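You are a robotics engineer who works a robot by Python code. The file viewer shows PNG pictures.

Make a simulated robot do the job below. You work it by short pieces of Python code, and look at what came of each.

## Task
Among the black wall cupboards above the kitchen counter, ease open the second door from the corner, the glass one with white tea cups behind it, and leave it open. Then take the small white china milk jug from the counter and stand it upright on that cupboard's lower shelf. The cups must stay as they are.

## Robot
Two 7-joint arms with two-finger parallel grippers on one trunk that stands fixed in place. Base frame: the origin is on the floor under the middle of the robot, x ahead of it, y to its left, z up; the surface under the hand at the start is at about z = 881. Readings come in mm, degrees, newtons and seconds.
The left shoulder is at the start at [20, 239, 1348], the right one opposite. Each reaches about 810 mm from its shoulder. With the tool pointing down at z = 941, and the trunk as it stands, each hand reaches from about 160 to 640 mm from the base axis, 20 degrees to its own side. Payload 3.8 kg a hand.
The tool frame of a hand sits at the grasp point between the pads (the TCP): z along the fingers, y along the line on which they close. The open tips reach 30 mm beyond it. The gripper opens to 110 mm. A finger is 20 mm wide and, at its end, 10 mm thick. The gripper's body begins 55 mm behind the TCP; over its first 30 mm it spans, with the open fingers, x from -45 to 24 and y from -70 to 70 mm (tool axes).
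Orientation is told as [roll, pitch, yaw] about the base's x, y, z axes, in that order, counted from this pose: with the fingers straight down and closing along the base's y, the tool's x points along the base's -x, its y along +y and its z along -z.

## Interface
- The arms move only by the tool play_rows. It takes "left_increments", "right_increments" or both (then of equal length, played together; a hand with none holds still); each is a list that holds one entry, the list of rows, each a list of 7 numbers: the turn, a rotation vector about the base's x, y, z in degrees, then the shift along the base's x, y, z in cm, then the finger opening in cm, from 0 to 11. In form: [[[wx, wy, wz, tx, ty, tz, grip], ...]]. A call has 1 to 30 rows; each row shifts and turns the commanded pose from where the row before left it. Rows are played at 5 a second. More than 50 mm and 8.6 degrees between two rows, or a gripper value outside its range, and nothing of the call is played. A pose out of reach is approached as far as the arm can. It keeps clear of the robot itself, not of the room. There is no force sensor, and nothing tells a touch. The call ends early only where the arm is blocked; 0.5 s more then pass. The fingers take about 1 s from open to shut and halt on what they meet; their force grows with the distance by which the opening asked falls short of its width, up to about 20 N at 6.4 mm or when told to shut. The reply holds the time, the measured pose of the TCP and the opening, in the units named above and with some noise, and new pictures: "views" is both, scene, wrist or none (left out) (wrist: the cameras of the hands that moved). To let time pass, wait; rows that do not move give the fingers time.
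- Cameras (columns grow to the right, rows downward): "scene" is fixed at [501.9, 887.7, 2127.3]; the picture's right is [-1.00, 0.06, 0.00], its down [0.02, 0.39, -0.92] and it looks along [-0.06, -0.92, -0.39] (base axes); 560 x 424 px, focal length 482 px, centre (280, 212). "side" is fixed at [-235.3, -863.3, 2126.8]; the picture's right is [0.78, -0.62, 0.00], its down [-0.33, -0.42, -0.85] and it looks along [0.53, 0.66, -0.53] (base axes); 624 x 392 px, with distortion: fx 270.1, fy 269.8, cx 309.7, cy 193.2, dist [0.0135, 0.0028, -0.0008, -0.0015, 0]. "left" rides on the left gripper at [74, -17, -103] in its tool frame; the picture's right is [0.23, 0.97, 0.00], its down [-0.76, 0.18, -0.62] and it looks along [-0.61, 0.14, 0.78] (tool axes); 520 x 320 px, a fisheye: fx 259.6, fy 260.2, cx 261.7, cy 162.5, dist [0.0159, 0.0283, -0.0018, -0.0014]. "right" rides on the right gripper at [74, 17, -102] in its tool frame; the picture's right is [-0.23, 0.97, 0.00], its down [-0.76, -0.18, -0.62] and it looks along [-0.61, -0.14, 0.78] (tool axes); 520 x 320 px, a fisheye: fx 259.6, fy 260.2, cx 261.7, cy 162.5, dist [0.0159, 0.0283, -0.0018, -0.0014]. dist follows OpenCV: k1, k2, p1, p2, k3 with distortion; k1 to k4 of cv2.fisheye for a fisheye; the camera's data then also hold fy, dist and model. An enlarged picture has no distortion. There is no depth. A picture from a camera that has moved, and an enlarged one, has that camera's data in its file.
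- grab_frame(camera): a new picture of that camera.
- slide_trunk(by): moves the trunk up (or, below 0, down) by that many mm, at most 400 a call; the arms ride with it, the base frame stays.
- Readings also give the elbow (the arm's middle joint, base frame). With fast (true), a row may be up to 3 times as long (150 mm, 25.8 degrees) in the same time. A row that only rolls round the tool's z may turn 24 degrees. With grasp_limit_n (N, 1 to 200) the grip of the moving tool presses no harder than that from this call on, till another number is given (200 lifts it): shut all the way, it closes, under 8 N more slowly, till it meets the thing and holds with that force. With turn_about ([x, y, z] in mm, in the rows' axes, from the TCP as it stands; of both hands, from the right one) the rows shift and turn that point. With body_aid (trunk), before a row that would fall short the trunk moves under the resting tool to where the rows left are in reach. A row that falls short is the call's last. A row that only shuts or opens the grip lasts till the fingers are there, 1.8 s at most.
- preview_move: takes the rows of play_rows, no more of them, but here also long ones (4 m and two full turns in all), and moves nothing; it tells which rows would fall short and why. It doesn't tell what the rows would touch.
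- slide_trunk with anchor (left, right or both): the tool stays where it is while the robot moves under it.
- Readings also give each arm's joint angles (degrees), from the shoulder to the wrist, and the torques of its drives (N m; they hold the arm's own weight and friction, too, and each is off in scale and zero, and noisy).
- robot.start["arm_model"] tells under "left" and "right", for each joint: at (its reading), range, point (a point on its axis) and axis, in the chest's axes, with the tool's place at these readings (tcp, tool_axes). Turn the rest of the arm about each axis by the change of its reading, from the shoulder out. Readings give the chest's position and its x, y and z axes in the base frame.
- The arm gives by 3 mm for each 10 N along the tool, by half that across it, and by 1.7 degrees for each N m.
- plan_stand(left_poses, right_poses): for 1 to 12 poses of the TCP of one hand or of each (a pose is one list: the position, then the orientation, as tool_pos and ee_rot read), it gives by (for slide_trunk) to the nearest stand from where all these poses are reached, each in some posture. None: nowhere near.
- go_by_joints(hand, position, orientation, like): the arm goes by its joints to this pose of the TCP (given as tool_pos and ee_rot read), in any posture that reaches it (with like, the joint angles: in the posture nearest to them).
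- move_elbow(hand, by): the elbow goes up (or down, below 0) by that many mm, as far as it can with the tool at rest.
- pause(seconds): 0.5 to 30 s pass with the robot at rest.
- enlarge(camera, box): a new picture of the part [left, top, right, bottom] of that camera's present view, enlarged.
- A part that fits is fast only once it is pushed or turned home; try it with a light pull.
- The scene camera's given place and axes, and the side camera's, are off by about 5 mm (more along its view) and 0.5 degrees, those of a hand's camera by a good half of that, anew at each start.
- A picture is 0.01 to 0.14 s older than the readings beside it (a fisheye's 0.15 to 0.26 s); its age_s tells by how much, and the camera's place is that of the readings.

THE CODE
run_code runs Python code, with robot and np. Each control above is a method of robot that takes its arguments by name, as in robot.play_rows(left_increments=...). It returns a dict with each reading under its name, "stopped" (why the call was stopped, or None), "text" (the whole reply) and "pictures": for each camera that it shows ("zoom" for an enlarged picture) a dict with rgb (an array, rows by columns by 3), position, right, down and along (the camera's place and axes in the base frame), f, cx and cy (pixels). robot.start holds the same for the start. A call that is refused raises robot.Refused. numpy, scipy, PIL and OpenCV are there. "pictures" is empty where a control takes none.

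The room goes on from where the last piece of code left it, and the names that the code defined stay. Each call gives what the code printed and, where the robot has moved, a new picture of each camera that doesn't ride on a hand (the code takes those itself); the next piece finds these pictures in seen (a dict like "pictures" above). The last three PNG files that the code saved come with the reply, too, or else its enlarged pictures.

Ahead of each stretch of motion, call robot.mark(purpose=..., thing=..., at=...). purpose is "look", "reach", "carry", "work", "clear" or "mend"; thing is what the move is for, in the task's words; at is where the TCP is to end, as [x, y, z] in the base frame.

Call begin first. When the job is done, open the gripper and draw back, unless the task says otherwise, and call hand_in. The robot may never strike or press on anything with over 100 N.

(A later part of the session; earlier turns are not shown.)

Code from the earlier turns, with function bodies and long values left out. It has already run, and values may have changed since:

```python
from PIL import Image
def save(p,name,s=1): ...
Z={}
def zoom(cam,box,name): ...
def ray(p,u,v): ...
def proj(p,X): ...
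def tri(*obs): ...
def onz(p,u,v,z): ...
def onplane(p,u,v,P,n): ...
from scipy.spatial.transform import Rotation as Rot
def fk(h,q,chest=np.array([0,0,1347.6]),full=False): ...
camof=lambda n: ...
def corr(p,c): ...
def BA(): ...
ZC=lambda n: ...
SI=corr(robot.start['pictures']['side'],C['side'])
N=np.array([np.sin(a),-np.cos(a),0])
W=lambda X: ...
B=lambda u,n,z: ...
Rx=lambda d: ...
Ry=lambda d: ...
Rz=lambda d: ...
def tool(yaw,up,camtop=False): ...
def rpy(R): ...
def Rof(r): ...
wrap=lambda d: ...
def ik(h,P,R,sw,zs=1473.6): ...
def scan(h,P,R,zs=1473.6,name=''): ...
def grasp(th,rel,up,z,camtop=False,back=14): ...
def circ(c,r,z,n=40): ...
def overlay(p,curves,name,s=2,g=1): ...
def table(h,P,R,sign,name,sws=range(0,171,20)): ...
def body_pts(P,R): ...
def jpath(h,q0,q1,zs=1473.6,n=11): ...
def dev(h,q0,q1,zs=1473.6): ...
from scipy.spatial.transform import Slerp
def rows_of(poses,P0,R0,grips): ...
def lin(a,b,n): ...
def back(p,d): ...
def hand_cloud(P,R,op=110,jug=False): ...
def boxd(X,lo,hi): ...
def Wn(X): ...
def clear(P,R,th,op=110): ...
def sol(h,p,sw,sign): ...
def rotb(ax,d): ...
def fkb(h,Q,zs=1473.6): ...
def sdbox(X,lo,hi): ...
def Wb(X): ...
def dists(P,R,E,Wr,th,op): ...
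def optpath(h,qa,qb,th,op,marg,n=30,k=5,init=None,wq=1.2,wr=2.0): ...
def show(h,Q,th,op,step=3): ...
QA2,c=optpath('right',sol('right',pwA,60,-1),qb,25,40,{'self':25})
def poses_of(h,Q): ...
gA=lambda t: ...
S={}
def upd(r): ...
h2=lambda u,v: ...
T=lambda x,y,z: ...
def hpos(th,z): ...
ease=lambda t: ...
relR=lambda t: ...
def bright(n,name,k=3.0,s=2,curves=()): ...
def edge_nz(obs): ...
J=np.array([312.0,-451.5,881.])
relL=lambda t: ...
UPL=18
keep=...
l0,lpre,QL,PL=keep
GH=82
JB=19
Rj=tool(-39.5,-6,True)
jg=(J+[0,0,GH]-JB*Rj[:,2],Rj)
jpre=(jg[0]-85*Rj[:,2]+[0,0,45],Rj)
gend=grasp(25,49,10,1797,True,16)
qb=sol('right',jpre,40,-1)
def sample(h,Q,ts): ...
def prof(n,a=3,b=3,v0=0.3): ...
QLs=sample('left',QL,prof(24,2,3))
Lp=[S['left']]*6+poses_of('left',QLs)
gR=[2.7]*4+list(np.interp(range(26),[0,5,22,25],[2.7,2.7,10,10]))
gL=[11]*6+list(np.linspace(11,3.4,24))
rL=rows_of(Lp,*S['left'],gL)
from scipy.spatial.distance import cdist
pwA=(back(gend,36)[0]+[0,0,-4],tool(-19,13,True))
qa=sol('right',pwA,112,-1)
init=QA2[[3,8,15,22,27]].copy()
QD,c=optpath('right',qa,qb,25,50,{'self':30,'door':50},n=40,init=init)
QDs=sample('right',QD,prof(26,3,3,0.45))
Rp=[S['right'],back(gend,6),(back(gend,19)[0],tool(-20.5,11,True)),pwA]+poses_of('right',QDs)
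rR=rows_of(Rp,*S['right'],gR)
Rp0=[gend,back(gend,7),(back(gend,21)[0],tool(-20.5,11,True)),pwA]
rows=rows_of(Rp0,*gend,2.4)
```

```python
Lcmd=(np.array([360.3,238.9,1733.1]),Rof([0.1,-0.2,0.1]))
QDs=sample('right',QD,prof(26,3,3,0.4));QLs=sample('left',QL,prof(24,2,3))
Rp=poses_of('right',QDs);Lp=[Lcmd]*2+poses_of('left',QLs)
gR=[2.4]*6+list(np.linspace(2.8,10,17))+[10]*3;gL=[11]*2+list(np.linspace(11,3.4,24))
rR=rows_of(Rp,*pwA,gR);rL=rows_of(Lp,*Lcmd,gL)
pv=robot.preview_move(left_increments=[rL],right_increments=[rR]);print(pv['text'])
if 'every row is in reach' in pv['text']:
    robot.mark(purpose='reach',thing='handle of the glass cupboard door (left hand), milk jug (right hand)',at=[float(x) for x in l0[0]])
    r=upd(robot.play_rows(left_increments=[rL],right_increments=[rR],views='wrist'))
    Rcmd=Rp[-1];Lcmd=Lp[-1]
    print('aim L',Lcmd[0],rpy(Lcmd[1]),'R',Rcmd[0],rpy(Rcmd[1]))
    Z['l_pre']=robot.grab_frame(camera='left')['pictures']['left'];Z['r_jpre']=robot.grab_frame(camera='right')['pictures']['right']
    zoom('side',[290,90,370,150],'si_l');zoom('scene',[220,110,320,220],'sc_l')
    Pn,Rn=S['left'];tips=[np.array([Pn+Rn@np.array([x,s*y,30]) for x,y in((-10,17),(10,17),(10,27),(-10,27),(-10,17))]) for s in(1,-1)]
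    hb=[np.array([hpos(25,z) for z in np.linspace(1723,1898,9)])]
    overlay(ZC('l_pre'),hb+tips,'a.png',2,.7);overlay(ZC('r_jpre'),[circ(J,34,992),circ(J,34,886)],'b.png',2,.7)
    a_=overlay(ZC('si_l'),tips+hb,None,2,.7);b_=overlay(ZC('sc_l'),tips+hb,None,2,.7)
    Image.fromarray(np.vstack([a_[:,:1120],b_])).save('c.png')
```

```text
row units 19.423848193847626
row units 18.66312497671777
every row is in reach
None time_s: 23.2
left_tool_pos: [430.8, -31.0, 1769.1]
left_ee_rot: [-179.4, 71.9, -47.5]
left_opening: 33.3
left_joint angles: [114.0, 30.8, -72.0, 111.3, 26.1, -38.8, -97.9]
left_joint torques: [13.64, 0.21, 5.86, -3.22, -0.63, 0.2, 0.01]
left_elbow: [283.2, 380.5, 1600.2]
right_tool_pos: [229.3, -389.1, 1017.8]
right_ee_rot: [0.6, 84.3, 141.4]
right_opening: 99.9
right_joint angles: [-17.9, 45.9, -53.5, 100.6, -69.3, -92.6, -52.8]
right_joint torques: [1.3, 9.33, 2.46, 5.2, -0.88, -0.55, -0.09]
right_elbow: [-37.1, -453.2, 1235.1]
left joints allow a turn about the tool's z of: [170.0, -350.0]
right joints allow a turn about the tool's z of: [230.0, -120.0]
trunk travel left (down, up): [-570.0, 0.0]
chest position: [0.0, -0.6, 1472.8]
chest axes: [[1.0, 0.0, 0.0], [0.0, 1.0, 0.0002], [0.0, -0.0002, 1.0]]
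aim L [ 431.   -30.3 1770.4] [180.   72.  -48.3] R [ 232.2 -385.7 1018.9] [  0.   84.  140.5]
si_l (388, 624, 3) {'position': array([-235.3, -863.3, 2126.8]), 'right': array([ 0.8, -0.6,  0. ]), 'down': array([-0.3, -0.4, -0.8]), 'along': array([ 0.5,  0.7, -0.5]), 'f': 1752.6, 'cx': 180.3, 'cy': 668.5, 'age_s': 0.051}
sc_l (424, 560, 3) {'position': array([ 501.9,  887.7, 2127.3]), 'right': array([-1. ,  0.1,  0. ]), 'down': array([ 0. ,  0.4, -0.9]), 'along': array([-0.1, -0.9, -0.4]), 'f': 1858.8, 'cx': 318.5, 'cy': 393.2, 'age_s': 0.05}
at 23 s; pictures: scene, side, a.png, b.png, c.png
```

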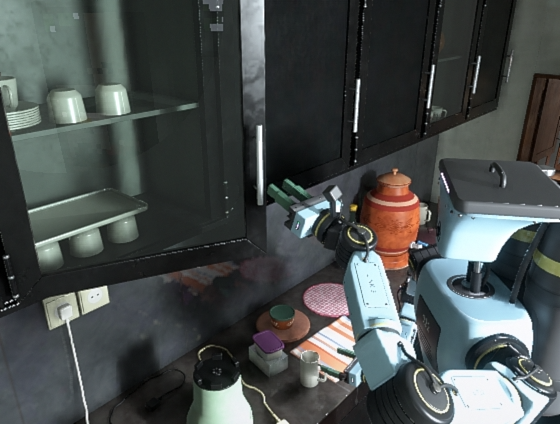

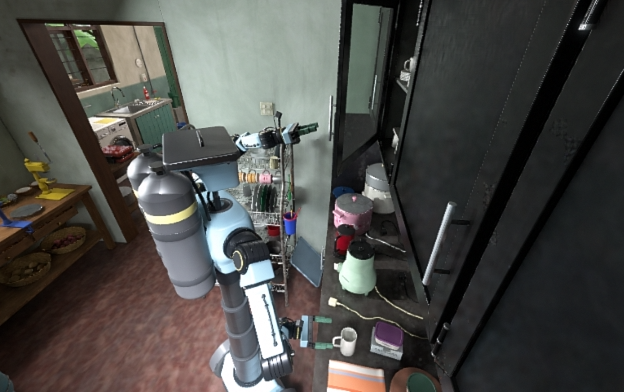

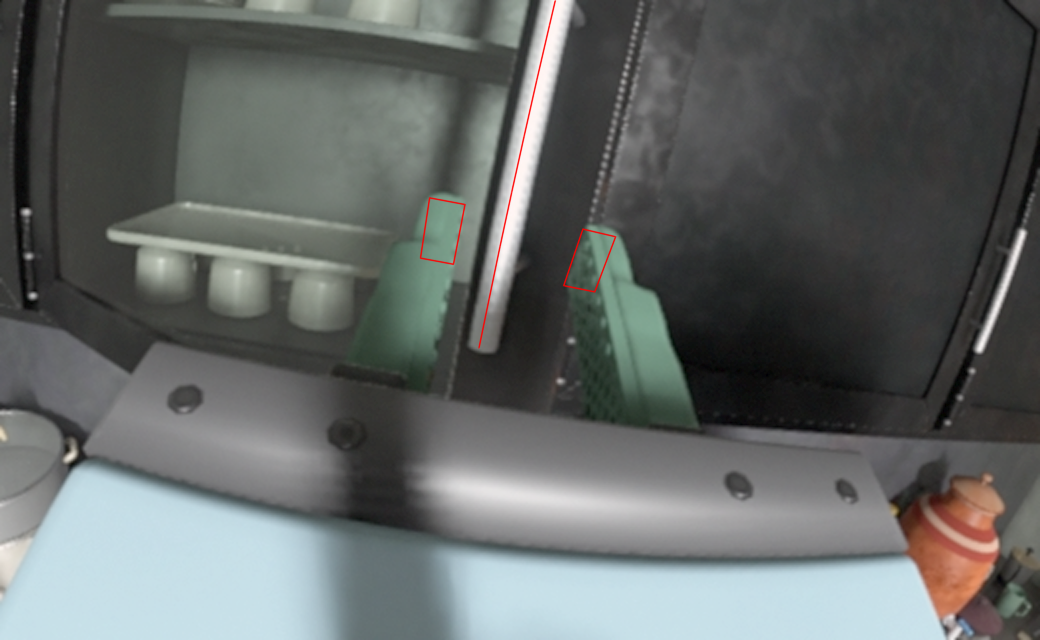

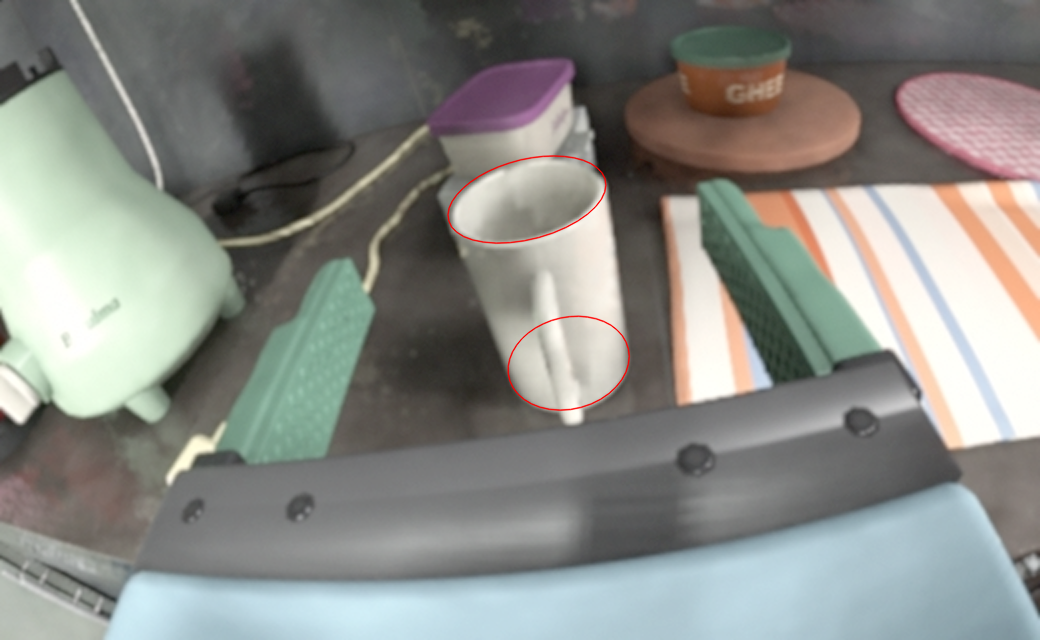

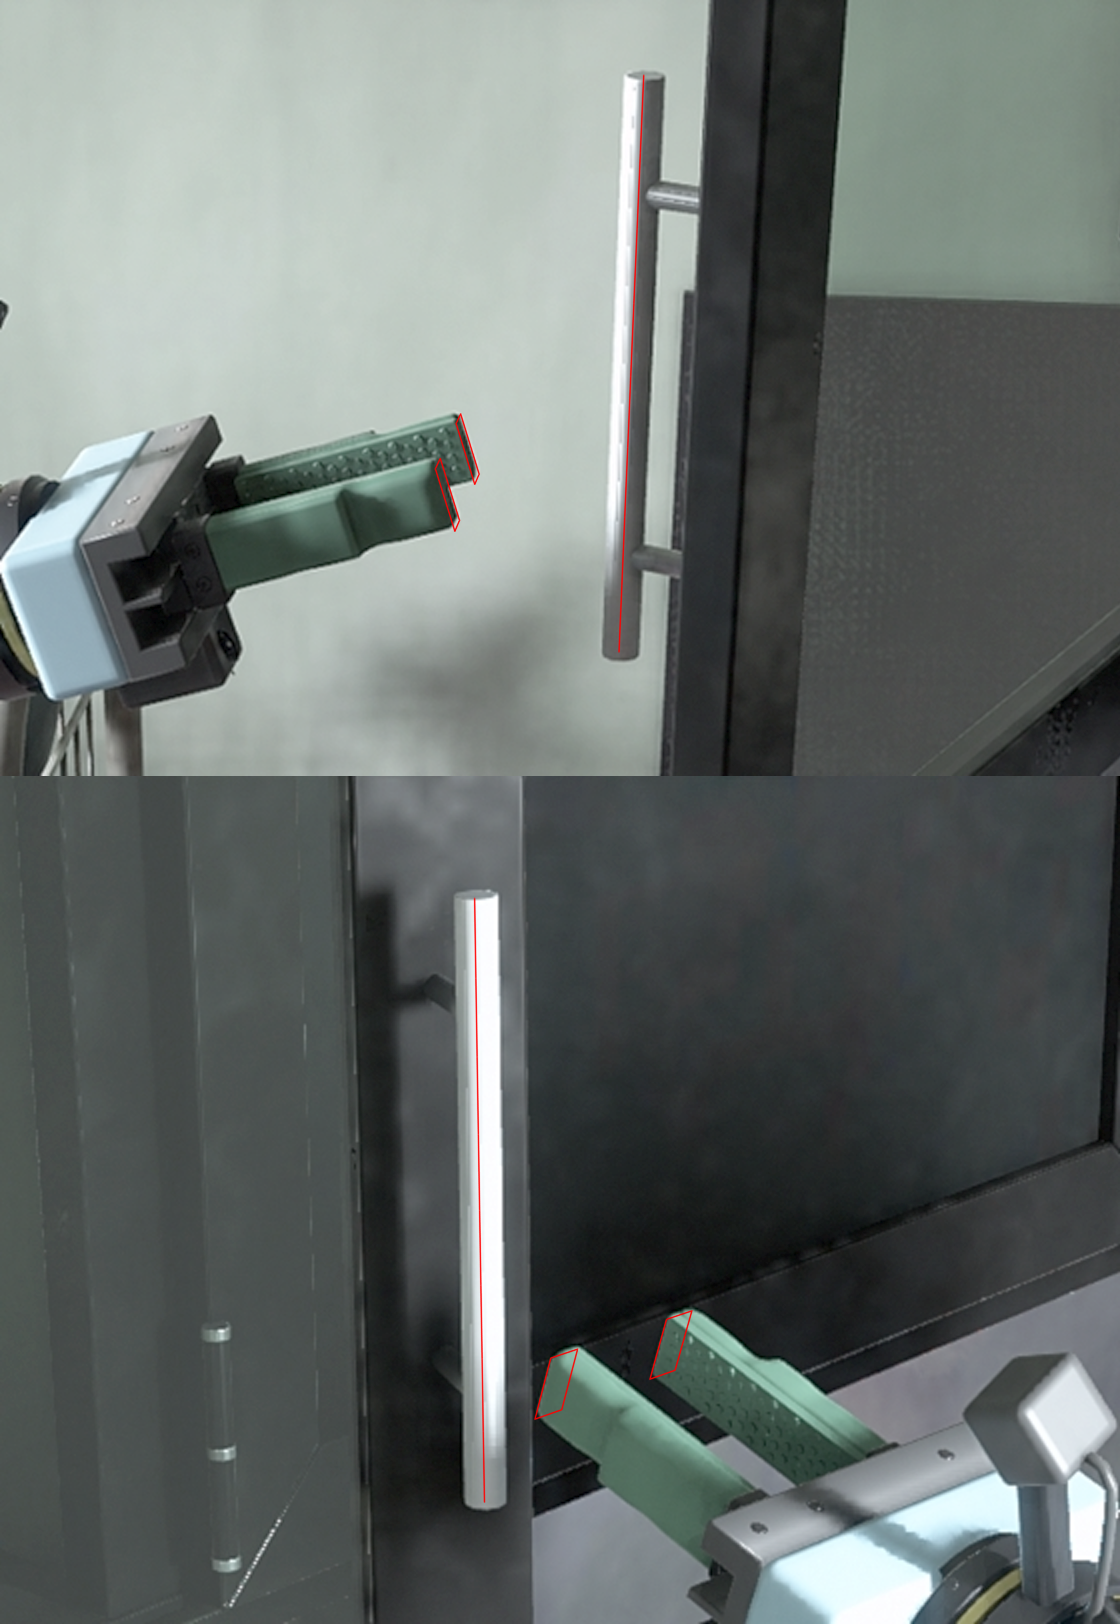

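```python
TH0=24.9;TH2=81
relL=lambda t:22+max(0,t-TH0-2)*47/(TH2-TH0-2)
l0=grasp(TH0,22,UPL,1797,True,15)
cur=S['left'];mid=back(l0,45)
ps=[lin(cur,mid,2)[0],mid,back(l0,26),back(l0,11),back(l0,3),l0]
rows=rows_of(ps,*cur,3.3)+[[0,0,0,0,0,0,0]]
tt=prof(30,5,6,0.15)
arc=[grasp(t,relL(t),UPL,1797,True,15) for t in TH0+(TH2-TH0)*tt]
pv=robot.preview_move(left_increments=[rows_of(ps+arc[1::2],*cur,3.3)]);print(pv['text'])
if 'every row is in reach' in pv['text']:
    robot.mark(purpose='reach',thing='handle of the glass cupboard door',at=[float(x) for x in l0[0]])
    r=upd(robot.play_rows(left_increments=[rows],views='wrist'));print('aim',l0[0])
    zoom('side',[290,90,370,150],'si_l2');zoom('left',[195,60,325,190],'l_g')
```

```text
every row is in reach
None time_s: 25.4
left_tool_pos: [476.2, -82.1, 1793.8]
left_ee_rot: [179.4, 71.9, -48.9]
left_opening: 11.6
left_joint angles: [115.5, 19.9, -74.1, 94.8, 26.0, -33.2, -100.0]
left_joint torques: [14.84, 1.65, 6.48, -3.11, -0.57, -0.14, 0.11]
left_elbow: [300.0, 320.8, 1614.3]
right_tool_pos: [229.8, -388.3, 1019.1]
right_ee_rot: [0.9, 84.1, 141.7]
right_opening: 99.9
right_joint angles: [-17.9, 45.9, -53.4, 100.8, -69.3, -92.6, -52.9]
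right_joint torques: [1.77, 8.91, 1.7, 4.4, -0.91, -0.74, -0.14]
right_elbow: [-37.1, -453.2, 1235.1]
left joints allow a turn about the tool's z of: [190.0, -350.0]
trunk travel left (down, up): [-570.0, 0.0]
chest position: [-0.4, -0.3, 1472.8]
chest axes: [[1.0, 0.0, 0.0003], [0.0, 1.0, 0.0], [-0.0003, 0.0, 1.0]]
aim [ 475.9  -80.7 1792.4]
si_l2 (388, 624, 3) {'position': array([-235.3, -863.3, 2126.8]), 'right': array([ 0.8, -0.6,  0. ]), 'down': array([-0.3, -0.4, -0.8]), 'along': array([ 0.5,  0.7, -0.5]), 'f': 1752.6, 'cx': 180.3, 'cy': 668.5, 'age_s': 0.019}
l_g (520, 520, 3) {'position': array([ 407.6,   19.5, 1830.1]), 'right': array([-0.8, -0.6,  0.2]), 'down': array([-0.4,  0.1, -0.9]), 'along': array([ 0.5, -0.8, -0.3]), 'f': 967.3, 'cx': 267.1, 'cy': 412.1, 'age_s': 0.197}
at 25 s; pictures: scene, side, si_l2.png, l_g.png
```

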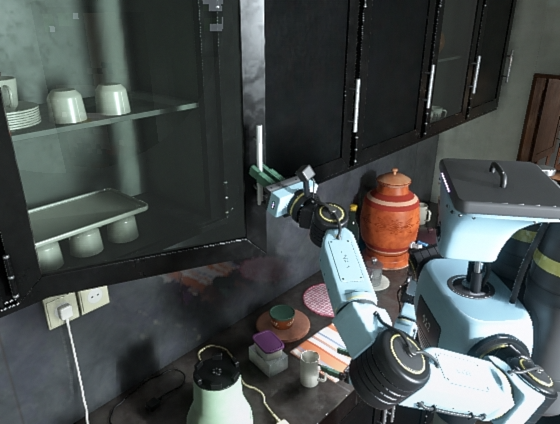

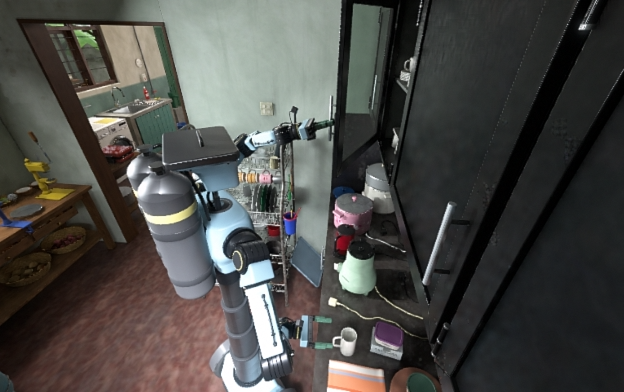

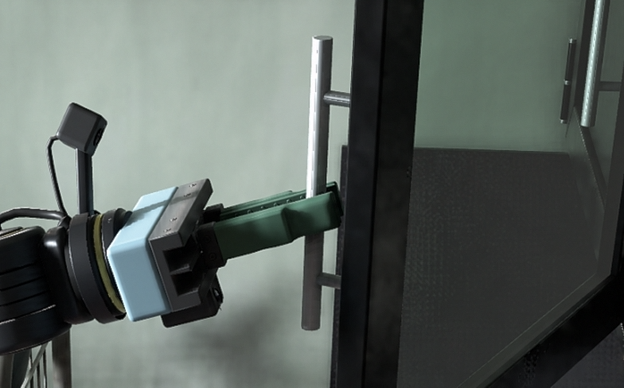

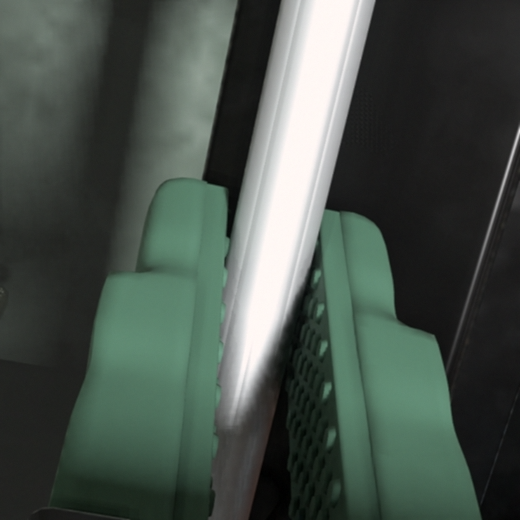

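```python
rack=onz(ZC('si_counter'),171,250,0);rack2=onz(ZC('si_rg'),34,370,0);print('rack foot',rack,rack2,W(rack2))
rows=rows_of(arc,*l0,0);rr=np.array(rows);print(np.linalg.norm(rr[:,:3],axis=1).max(),np.linalg.norm(rr[:,3:6],axis=1).max())
pv=robot.preview_move(left_increments=[rows]);print(pv['text'])
if 'every row is in reach' in pv['text'] and W(rack2)[0]<-150:
    robot.mark(purpose='work',thing='glass cupboard door',at=[float(x) for x in arc[-1][0]])
    r=upd(robot.play_rows(left_increments=[rows],views='wrist'));print('aim',arc[-1][0],rpy(arc[-1][1]))
    zoom('left',[195,60,325,190],'l_g2');zoom('side',[220,70,340,150],'si_l3');save(r['pictures']['left'],'a.png',2)
```

```text
rack foot [556.3 441.6   0. ] [551.5 440.8   0. ] [  29.8 -570.6    0. ]
0.965562218114596 2.0019049487544813
every row is in reach
at 25 s; pictures: scene, side
```

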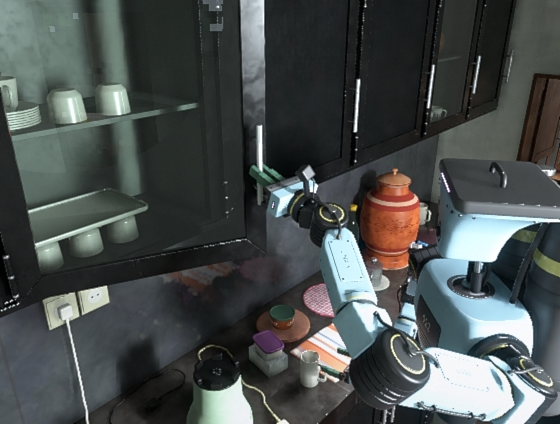

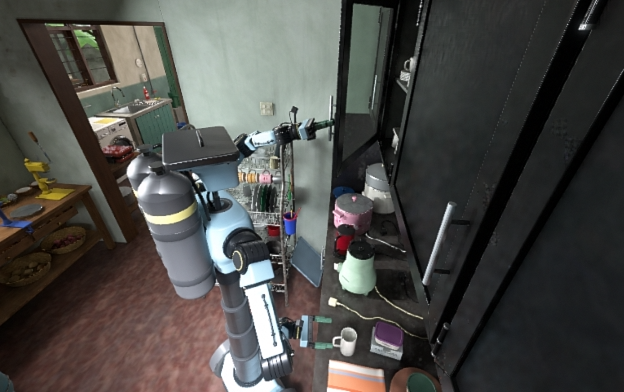

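```python
zoom('side',[160,100,320,240],'si_rack')
for n,u,v in [('si_lg',430,108),('si_lg',380,200),('si_lg',438,150),('si_lg',381,145)]:
    X=onplane(ZC(n),u,v,B(0,-570,0),N);print(X,W(X))
X=onplane(ZC('si_lg'),381,145,B(0,-620,0),N);print('bottle',X,W(X))
Z['l_0']=robot.start['pictures']['left']
for (u,v) in [(575/2,70/2),(690/2,330/2),(720/2,430/2)]:
    X=onplane(ZC('l_0'),u,v,B(0,-570,0),N);print('left cam rail',X,W(X))
```

```text
si_rack (388, 624, 3) {'position': array([-235.3, -863.3, 2126.8]), 'right': array([ 0.8, -0.6,  0. ]), 'down': array([-0.3, -0.4, -0.8]), 'along': array([ 0.5,  0.7, -0.5]), 'f': 750.0, 'cx': 504.0, 'cy': 258.3, 'age_s': 0.019}
[ 866.6  750.8 1472.8] [-412.2 -570.  1472.8]
[ 652.7  539.9 1471.1] [-111.9 -570.  1471.1]
[ 896.9  780.7 1403.5] [-454.9 -570.  1403.5]
[ 666.6  553.6 1525.8] [-131.3 -570.  1525.8]
bottle [ 786.9  742.4 1445.5] [-349.6 -620.  1445.5]
left cam rail [ 656.6  543.7 -599.3] [-117.3 -570.  -599.3]
left cam rail [ 674.6  561.5 1150. ] [-142.7 -570.  1150. ]
left cam rail [ 604.6  492.4 1404.8] [ -44.3 -570.  1404.8]
at 25 s; pictures: si_rack.png
```

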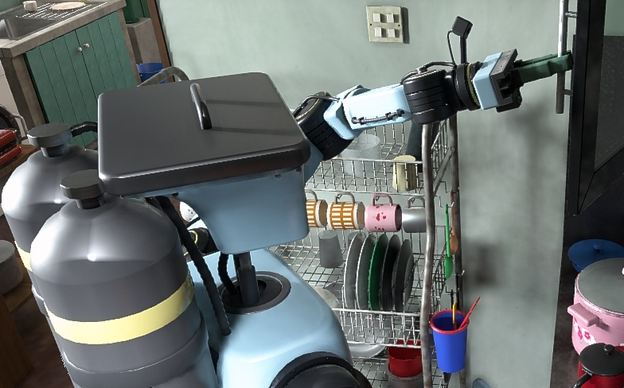

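```python
vl=[np.array([[553,441,z] for z in np.linspace(0,1600,17)])]+[np.array([[553,441,z]]) for z in range(0,1700,200)]
overlay(SI,vl,'a.png',2)
vl2=[np.array([[553,441,z] for z in np.linspace(0,1600,17)])]+[np.array([[553,441,z]]) for z in range(0,1700,200)]
overlay(ZC('l_0'),vl2,'b.png',2)
# mugs on the rack, seen by the side camera and by the left camera at the start
print('pink mug',tri((ZC('si_rack'),383,218),(ZC('l_0'),795/2,310/2)),'blue cup',tri((ZC('si_rack'),450,322),(ZC('l_0'),590/2,207/2)),'glass bowl',tri((ZC('si_lg'),238,243),(ZC('l_0'),890/2,405/2)))
```

```text
pink mug (array([ 599. ,  699.3, 1160.1]), [3.7, 3.7]) blue cup (array([599.6, 400.7, 992.4]), [2.5, 2.5]) glass bowl (array([ 550.1,  690.5, 1396.4]), [4.8, 4.8])
at 25 s; pictures: a.png, b.png
```

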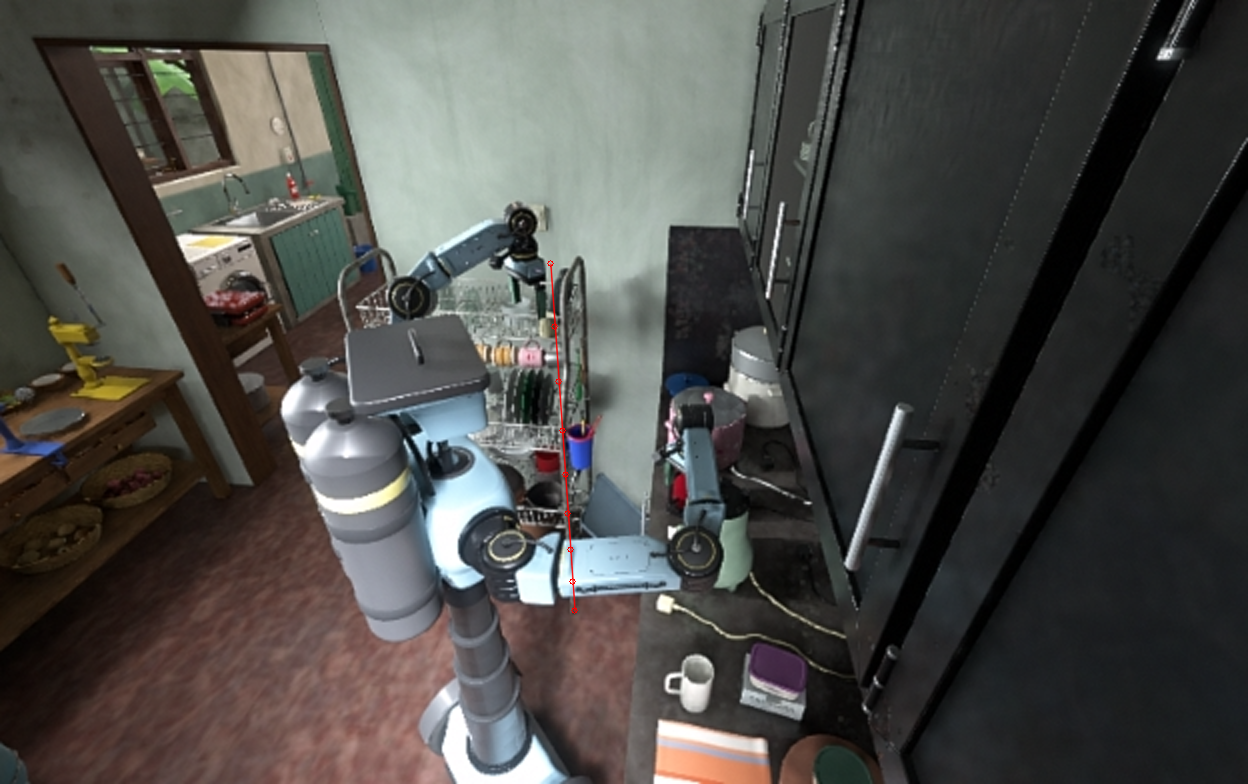

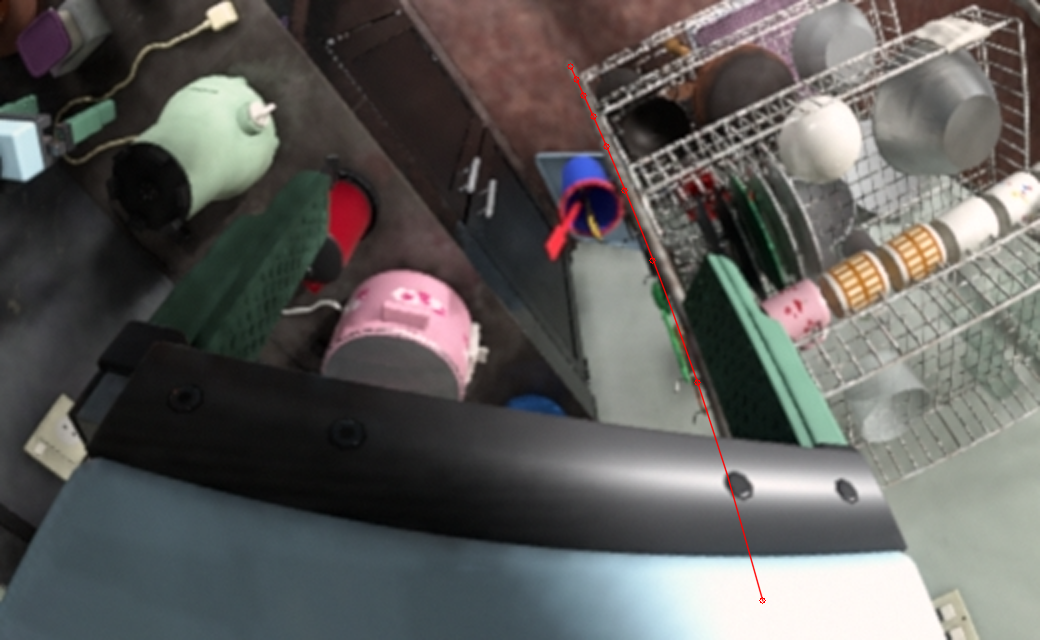

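```python
robot.mark(purpose='work',thing='glass cupboard door',at=[float(x) for x in arc[-1][0]])
r=upd(robot.play_rows(left_increments=[rows],views='wrist'));print('aim',arc[-1][0],rpy(arc[-1][1]))
zoom('left',[195,60,325,190],'l_g2');zoom('side',[220,60,360,190],'si_l3');save(r['pictures']['left'],'a.png',2)
```

```text
None time_s: 31.7
left_tool_pos: [571.1, 391.9, 1792.3]
left_ee_rot: [179.8, 72.0, -57.7]
left_opening: 11.7
left_joint angles: [130.0, 46.6, -119.6, 37.7, 26.4, 65.9, -73.9]
left_joint torques: [13.28, -7.76, 3.56, -1.07, 0.28, -0.34, -0.01]
left_elbow: [212.1, 456.8, 1617.6]
right_tool_pos: [230.3, -388.0, 1019.4]
right_ee_rot: [1.2, 84.2, 141.8]
right_opening: 99.9
right_joint angles: [-17.9, 45.9, -53.4, 100.9, -69.2, -92.6, -53.0]
right_joint torques: [1.52, 8.7, 1.99, 4.93, -0.97, -0.73, -0.1]
right_elbow: [-35.2, -455.8, 1239.2]
left joints allow a turn about the tool's z of: [100.0, -250.0]
trunk travel left (down, up): [-570.0, 0.0]
chest position: [-0.2, -0.1, 1472.7]
chest axes: [[1.0, 0.0, 0.0002], [0.0, 1.0, -0.0001], [-0.0002, 0.0001, 1.0]]
aim [ 571.6  390.6 1792.4] [180.   72.  -57.4]
l_g2 (520, 520, 3) {'position': array([ 520.6,  502.6, 1829.3]), 'right': array([-0.9, -0.5,  0.2]), 'down': array([-0.3,  0.2, -0.9]), 'along': array([ 0.4, -0.9, -0.3]), 'f': 967.3, 'cx': 267.1, 'cy': 412.1, 'age_s': 0.193}
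si_l3 (388, 624, 3) {'position': array([-235.3, -863.3, 2126.8]), 'right': array([ 0.8, -0.6,  0. ]), 'down': array([-0.3, -0.4, -0.8]), 'along': array([ 0.5,  0.7, -0.5]), 'f': 809.8, 'cx': 370.6, 'cy': 397.8, 'age_s': 0.049}
at 32 s; pictures: scene, side, l_g2.png, si_l3.png, a.png
```

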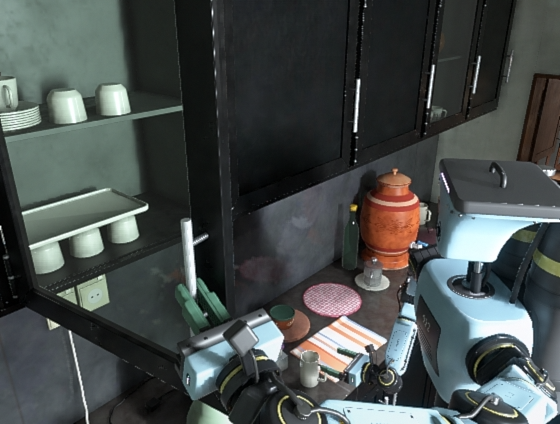

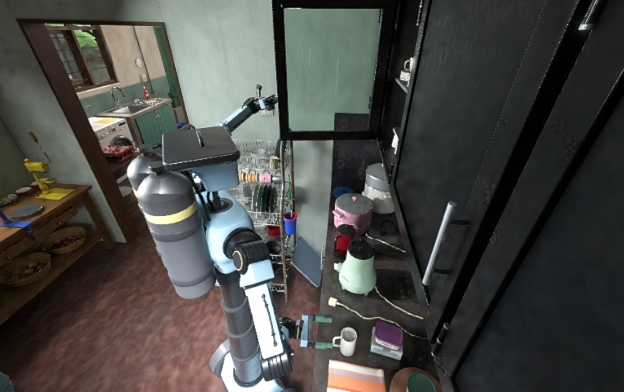

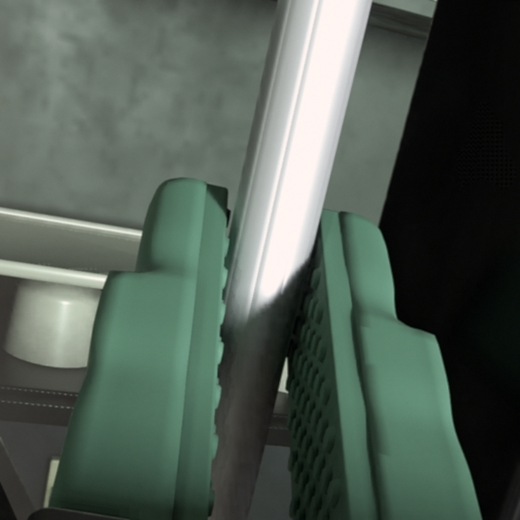

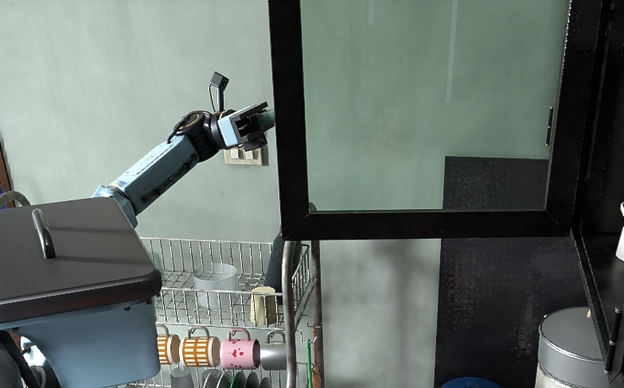

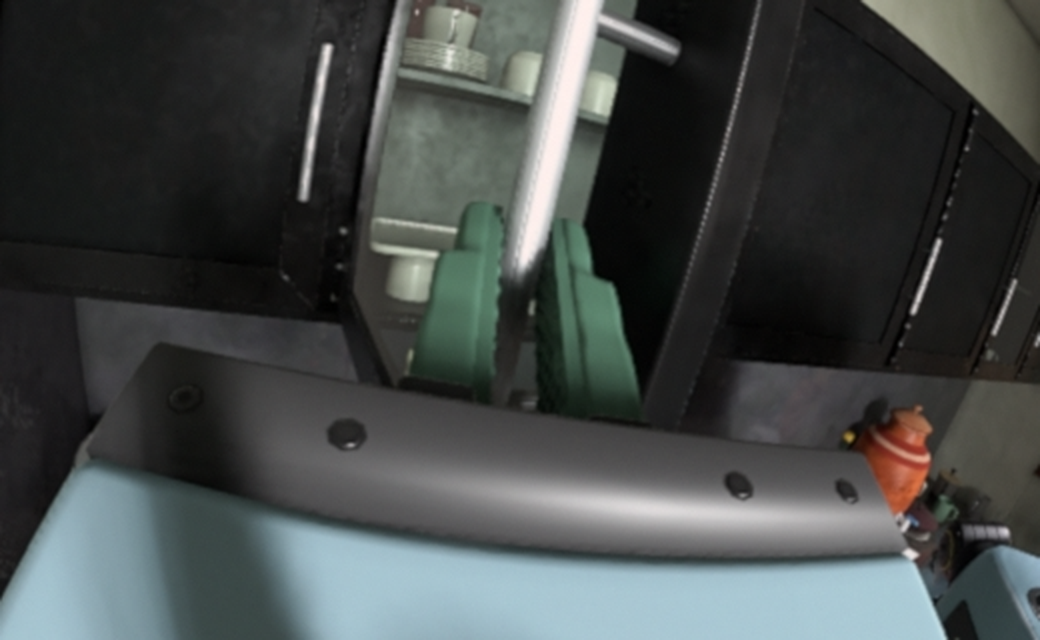

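```python
le=arc[-1]
lend=(np.array([468,470,1750.]),tool(-48,16,True))
ps=[le,back(le,7),back(le,22),back(le,42)]
b=back(le,58);b=(b[0]+[-8,-3,0],b[1]);ps+=[b]
tt=[.3,.6,.85,1.]
sl=Slerp([0,1],Rot.from_matrix([b[1],lend[1]]));ctrl=b[0]+np.array([-28,22,-10.])
ps+=[((1-t)**2*b[0]+2*t*(1-t)*ctrl+t*t*lend[0],sl(t).as_matrix()) for t in tt]
gr=[2.4]*5+[4,6.5,9,11]
print([clear(*p,81,g*10)['door'] for p,g in zip(ps,gr)])
rows=rows_of(ps,*le,gr)
pv=robot.preview_move(left_increments=[rows]);print(pv['text'])
if 'every row is in reach' in pv['text']:
    robot.mark(purpose='clear',thing='handle of the glass cupboard door',at=[float(x) for x in lend[0]])
    r=upd(robot.play_rows(left_increments=[rows],views='wrist'))
    zoom('right',[200,60,340,220],'r_j');zoom('side',[290,300,380,370],'si_j2');zoom('scene',[280,330,380,400],'sc_j2')
    cv=[circ(J,34,992),circ(J,34,886)]
    Pn,Rn=S['right'];tips=[np.array([Pn+Rn@np.array([x,s*y,30]) for x,y in((-10,50),(10,50),(10,60),(-10,60),(-10,50))]) for s in(1,-1)]
    overlay(ZC('r_j'),cv,'a.png',2);overlay(ZC('si_j2'),cv+tips,'b.png',2);overlay(ZC('sc_j2'),cv+tips,'c.png',2)
```

```text
[0, 0, 1, 18, 20, 36, 58, 78, 91]
every row is in reach
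None time_s: 34.2
left_tool_pos: [469.1, 471.7, 1751.1]
left_ee_rot: [180.0, 74.0, -47.9]
left_opening: 110.0
left_joint angles: [147.0, 75.3, -120.5, 70.7, 3.0, 52.2, -66.7]
left_joint torques: [9.69, -12.3, 6.21, -0.19, 0.65, -0.46, 0.06]
left_elbow: [92.6, 542.4, 1556.7]
right_tool_pos: [229.3, -387.9, 1017.5]
right_ee_rot: [1.0, 84.2, 141.5]
right_opening: 99.9
right_joint angles: [-17.8, 45.7, -53.5, 100.4, -69.3, -92.5, -52.8]
right_joint torques: [1.47, 8.15, 2.27, 4.85, -0.9, -0.77, -0.18]
right_elbow: [-34.8, -451.5, 1238.9]
left joints allow a turn about the tool's z of: [110.0, -240.0]
trunk travel left (down, up): [-570.0, 0.0]
chest position: [-0.1, 0.1, 1474.2]
chest axes: [[1.0, 0.0, -0.0001], [0.0, 1.0, 0.0], [0.0001, 0.0, 1.0]]
r_j (520, 520, 3) {'position': array([ 148.4, -341.2, 1100.7]), 'right': array([-0.6, -0.7, -0.2]), 'down': array([-0.4,  0.6, -0.7]), 'along': array([ 0.6, -0.3, -0.7]), 'f': 789.9, 'cx': 231.2, 'cy': 337.0, 'age_s': 0.221}
si_j2 (388, 624, 3) {'position': array([-235.3, -863.3, 2126.8]), 'right': array([ 0.8, -0.6,  0. ]), 'down': array([-0.3, -0.4, -0.8]), 'along': array([ 0.5,  0.7, -0.5]), 'f': 1512.2, 'cx': 170.1, 'cy': -598.0, 'age_s': 0.048}
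sc_j2 (424, 560, 3) {'position': array([ 501.9,  887.7, 2127.3]), 'right': array([-1. ,  0.1,  0. ]), 'down': array([ 0. ,  0.4, -0.9]), 'along': array([-0.1, -0.9, -0.4]), 'f': 2700.4, 'cx': 0.0, 'cy': -644.8, 'age_s': 0.047}
at 34 s; pictures: scene, side, a.png, b.png, c.png
```

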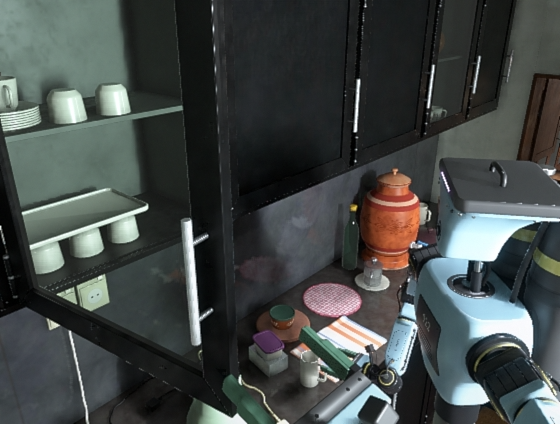

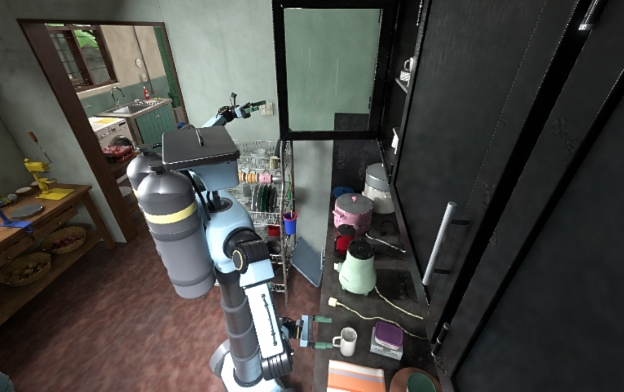

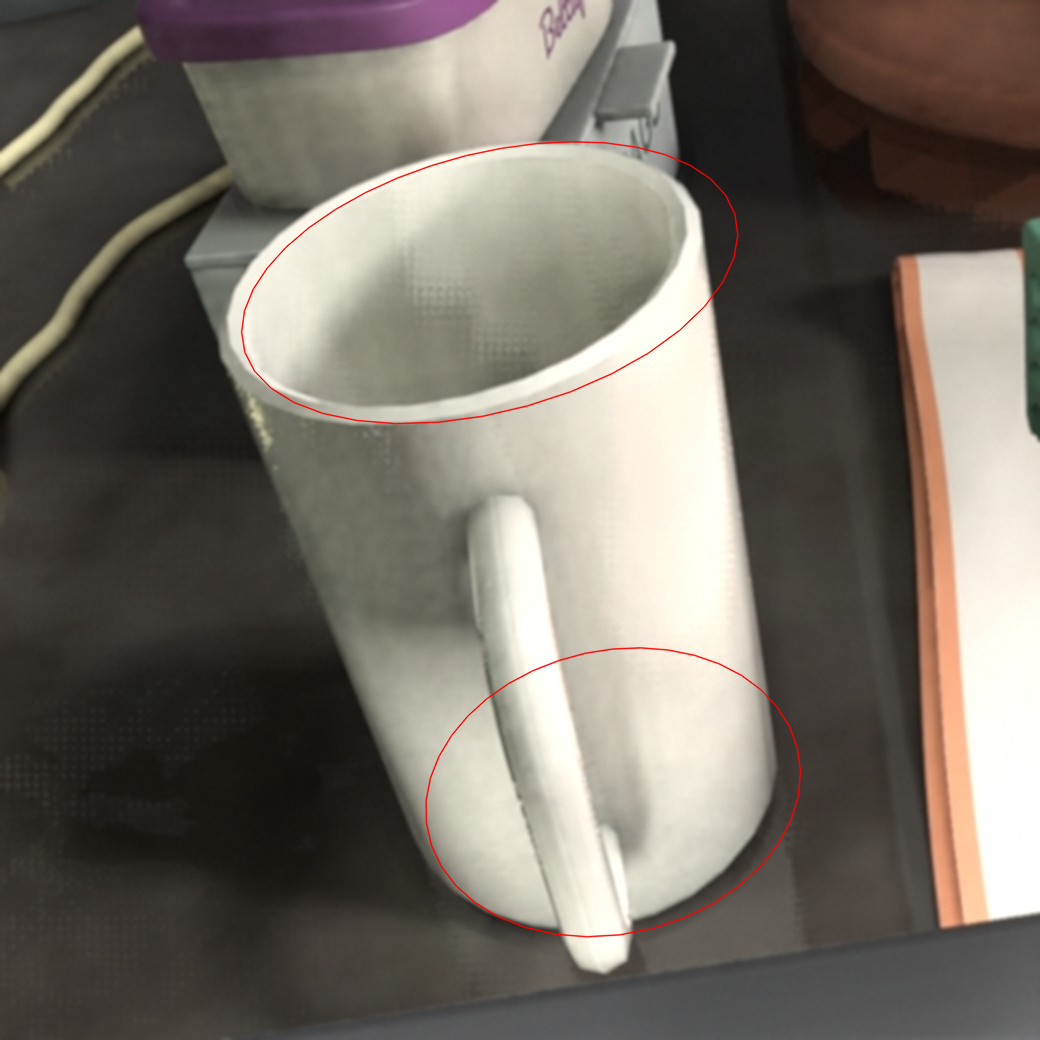

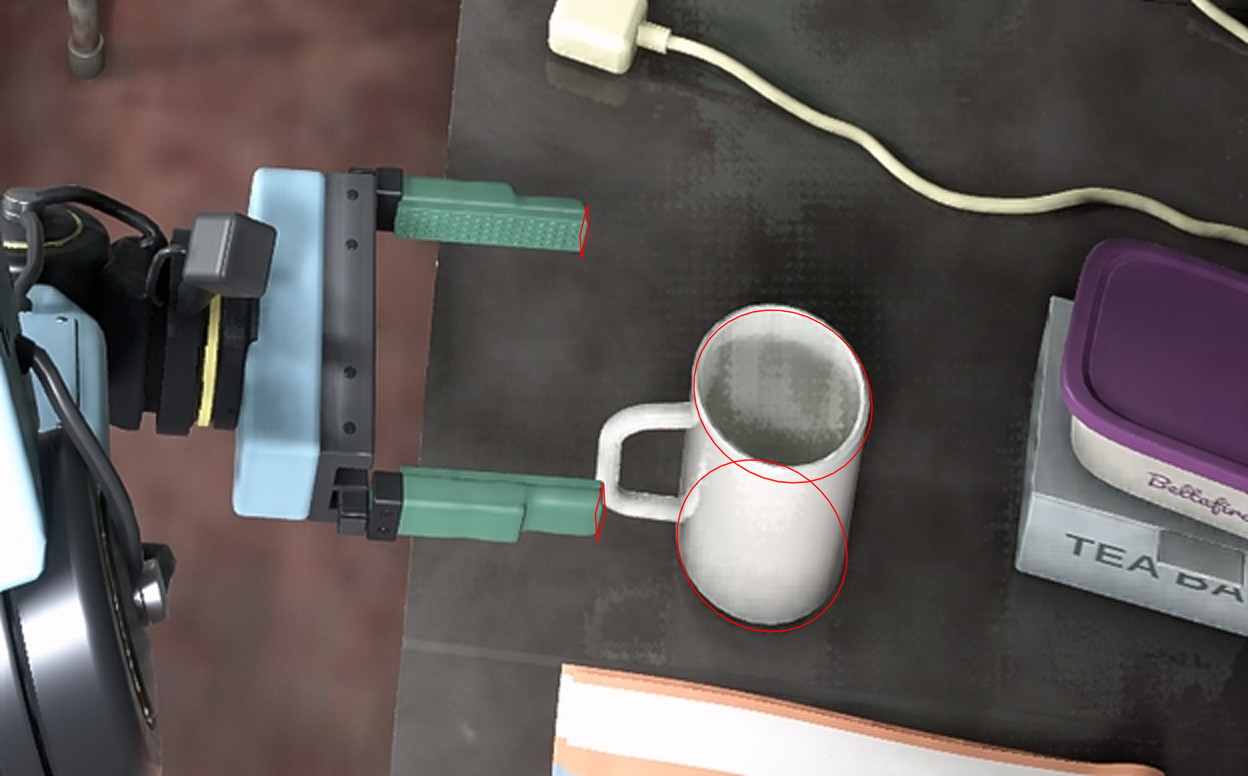

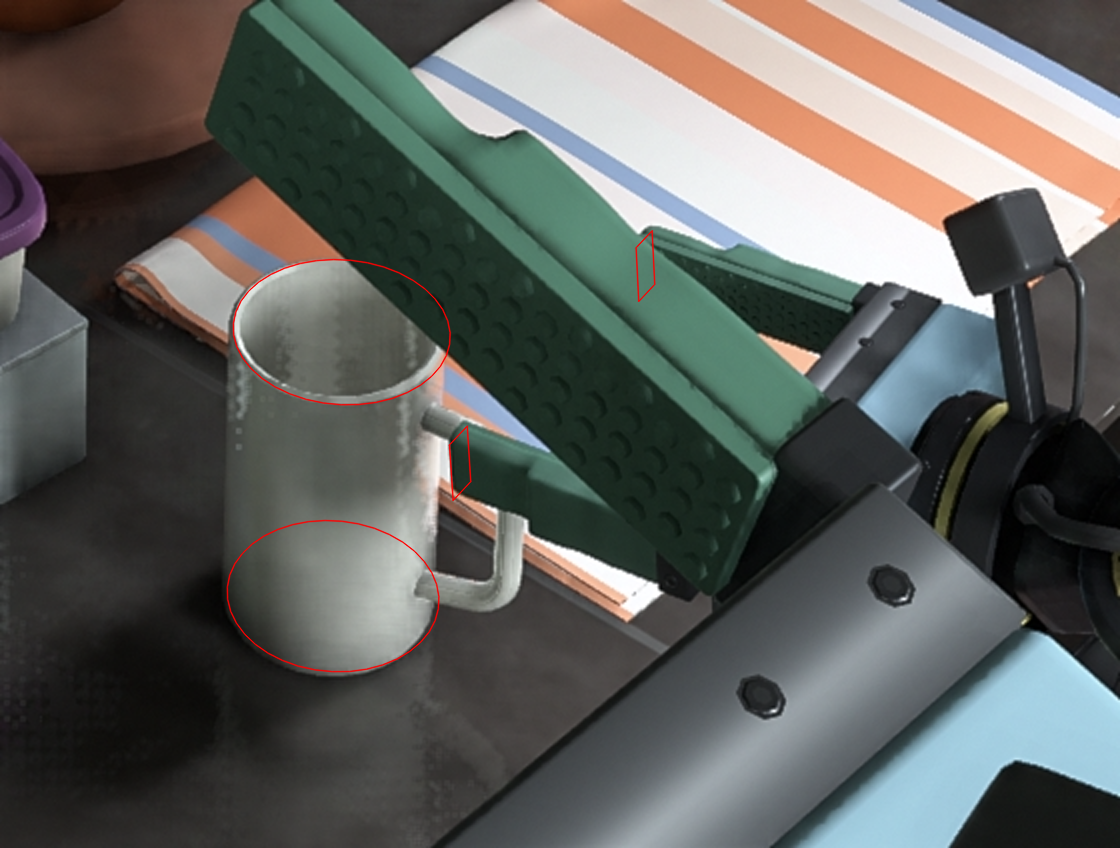

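```python
J=np.array([313.4,-449.6,881.])
ho=onz(ZC('si_j2'),*h2(597,455),952);print('handle outer',ho,np.linalg.norm((ho-J)[:2]),np.degrees(np.arctan2(*(ho-J)[1::-1])))
Rj=tool(-40,-6,True);jg=(J+[0,0,GH]-JB*Rj[:,2],Rj)
cur=(np.array([229.7,-388.2,1018.5]),S['right'][1])
ctrl=jg[0]-55*Rj[:,2];sl=Slerp([0,1],Rot.from_matrix([cur[1],Rj]))
ps=[((1-t)**2*cur[0]+2*t*(1-t)*ctrl+t*t*jg[0],sl(t).as_matrix()) for t in (.1,.28,.48,.67,.82,.93,.98,1)]
rows=rows_of(ps,*cur,[10,10,10,10,9.6,9.2,8.8,8.4])+[[0,0,0,0,0,0,0]]
pv=robot.preview_move(right_increments=[rows]);print(pv['text'])
if 'every row is in reach' in pv['text'] and np.linalg.norm((ho-J)[:2])<71:
    robot.mark(purpose='reach',thing='small white china milk jug',at=[float(x) for x in jg[0]])
    r=upd(robot.play_rows(right_increments=[rows],views='wrist'));print('aim',jg[0])
    zoom('side',[290,300,380,370],'si_j3');zoom('scene',[280,330,380,400],'sc_j3');save(r['pictures']['right'],'a.png',2);Z['r_jg']=r['pictures']['right']
```

```text
handle outer [ 257.1 -409.2  952. ] 69.30767711037228 144.39048317880375
every row is in reach
None time_s: 37.0
left_tool_pos: [469.0, 471.2, 1751.6]
left_ee_rot: [179.6, 74.0, -48.3]
left_opening: 110.0
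left_joint angles: [147.0, 75.3, -120.5, 70.7, 3.0, 52.2, -66.6]
left_joint torques: [9.13, -12.37, 6.26, -0.47, 0.72, -0.33, 0.03]
left_elbow: [91.5, 544.0, 1554.8]
right_tool_pos: [302.9, -435.9, 963.6]
right_ee_rot: [1.6, 84.1, 141.7]
right_opening: 67.3
right_joint angles: [-7.1, 40.5, -51.5, 78.9, -66.5, -79.4, -44.8]
right_joint torques: [4.16, 10.19, 3.06, 3.87, -0.84, -0.83, -0.09]
right_elbow: [6.0, -431.6, 1216.0]
right joints allow a turn about the tool's z of: [220.0, -130.0]
trunk travel left (down, up): [-570.0, 0.0]
chest position: [-0.2, 0.1, 1474.2]
chest axes: [[1.0, 0.0, 0.0], [0.0, 1.0, 0.0], [0.0, 0.0, 1.0]]
aim [ 298.9 -437.5  965. ]
si_j3 (388, 624, 3) {'position': array([-235.3, -863.3, 2126.8]), 'right': array([ 0.8, -0.6,  0. ]), 'down': array([-0.3, -0.4, -0.8]), 'along': array([ 0.5,  0.7, -0.5]), 'f': 1512.2, 'cx': 170.1, 'cy': -598.0, 'age_s': 0.029}
sc_j3 (424, 560, 3) {'position': array([ 501.9,  887.7, 2127.3]), 'right': array([-1. ,  0.1,  0. ]), 'down': array([ 0. ,  0.4, -0.9]), 'along': array([-0.1, -0.9, -0.4]), 'f': 2700.4, 'cx': 0.0, 'cy': -644.8, 'age_s': 0.028}
at 37 s; pictures: scene, side, si_j3.png, sc_j3.png, a.png
```

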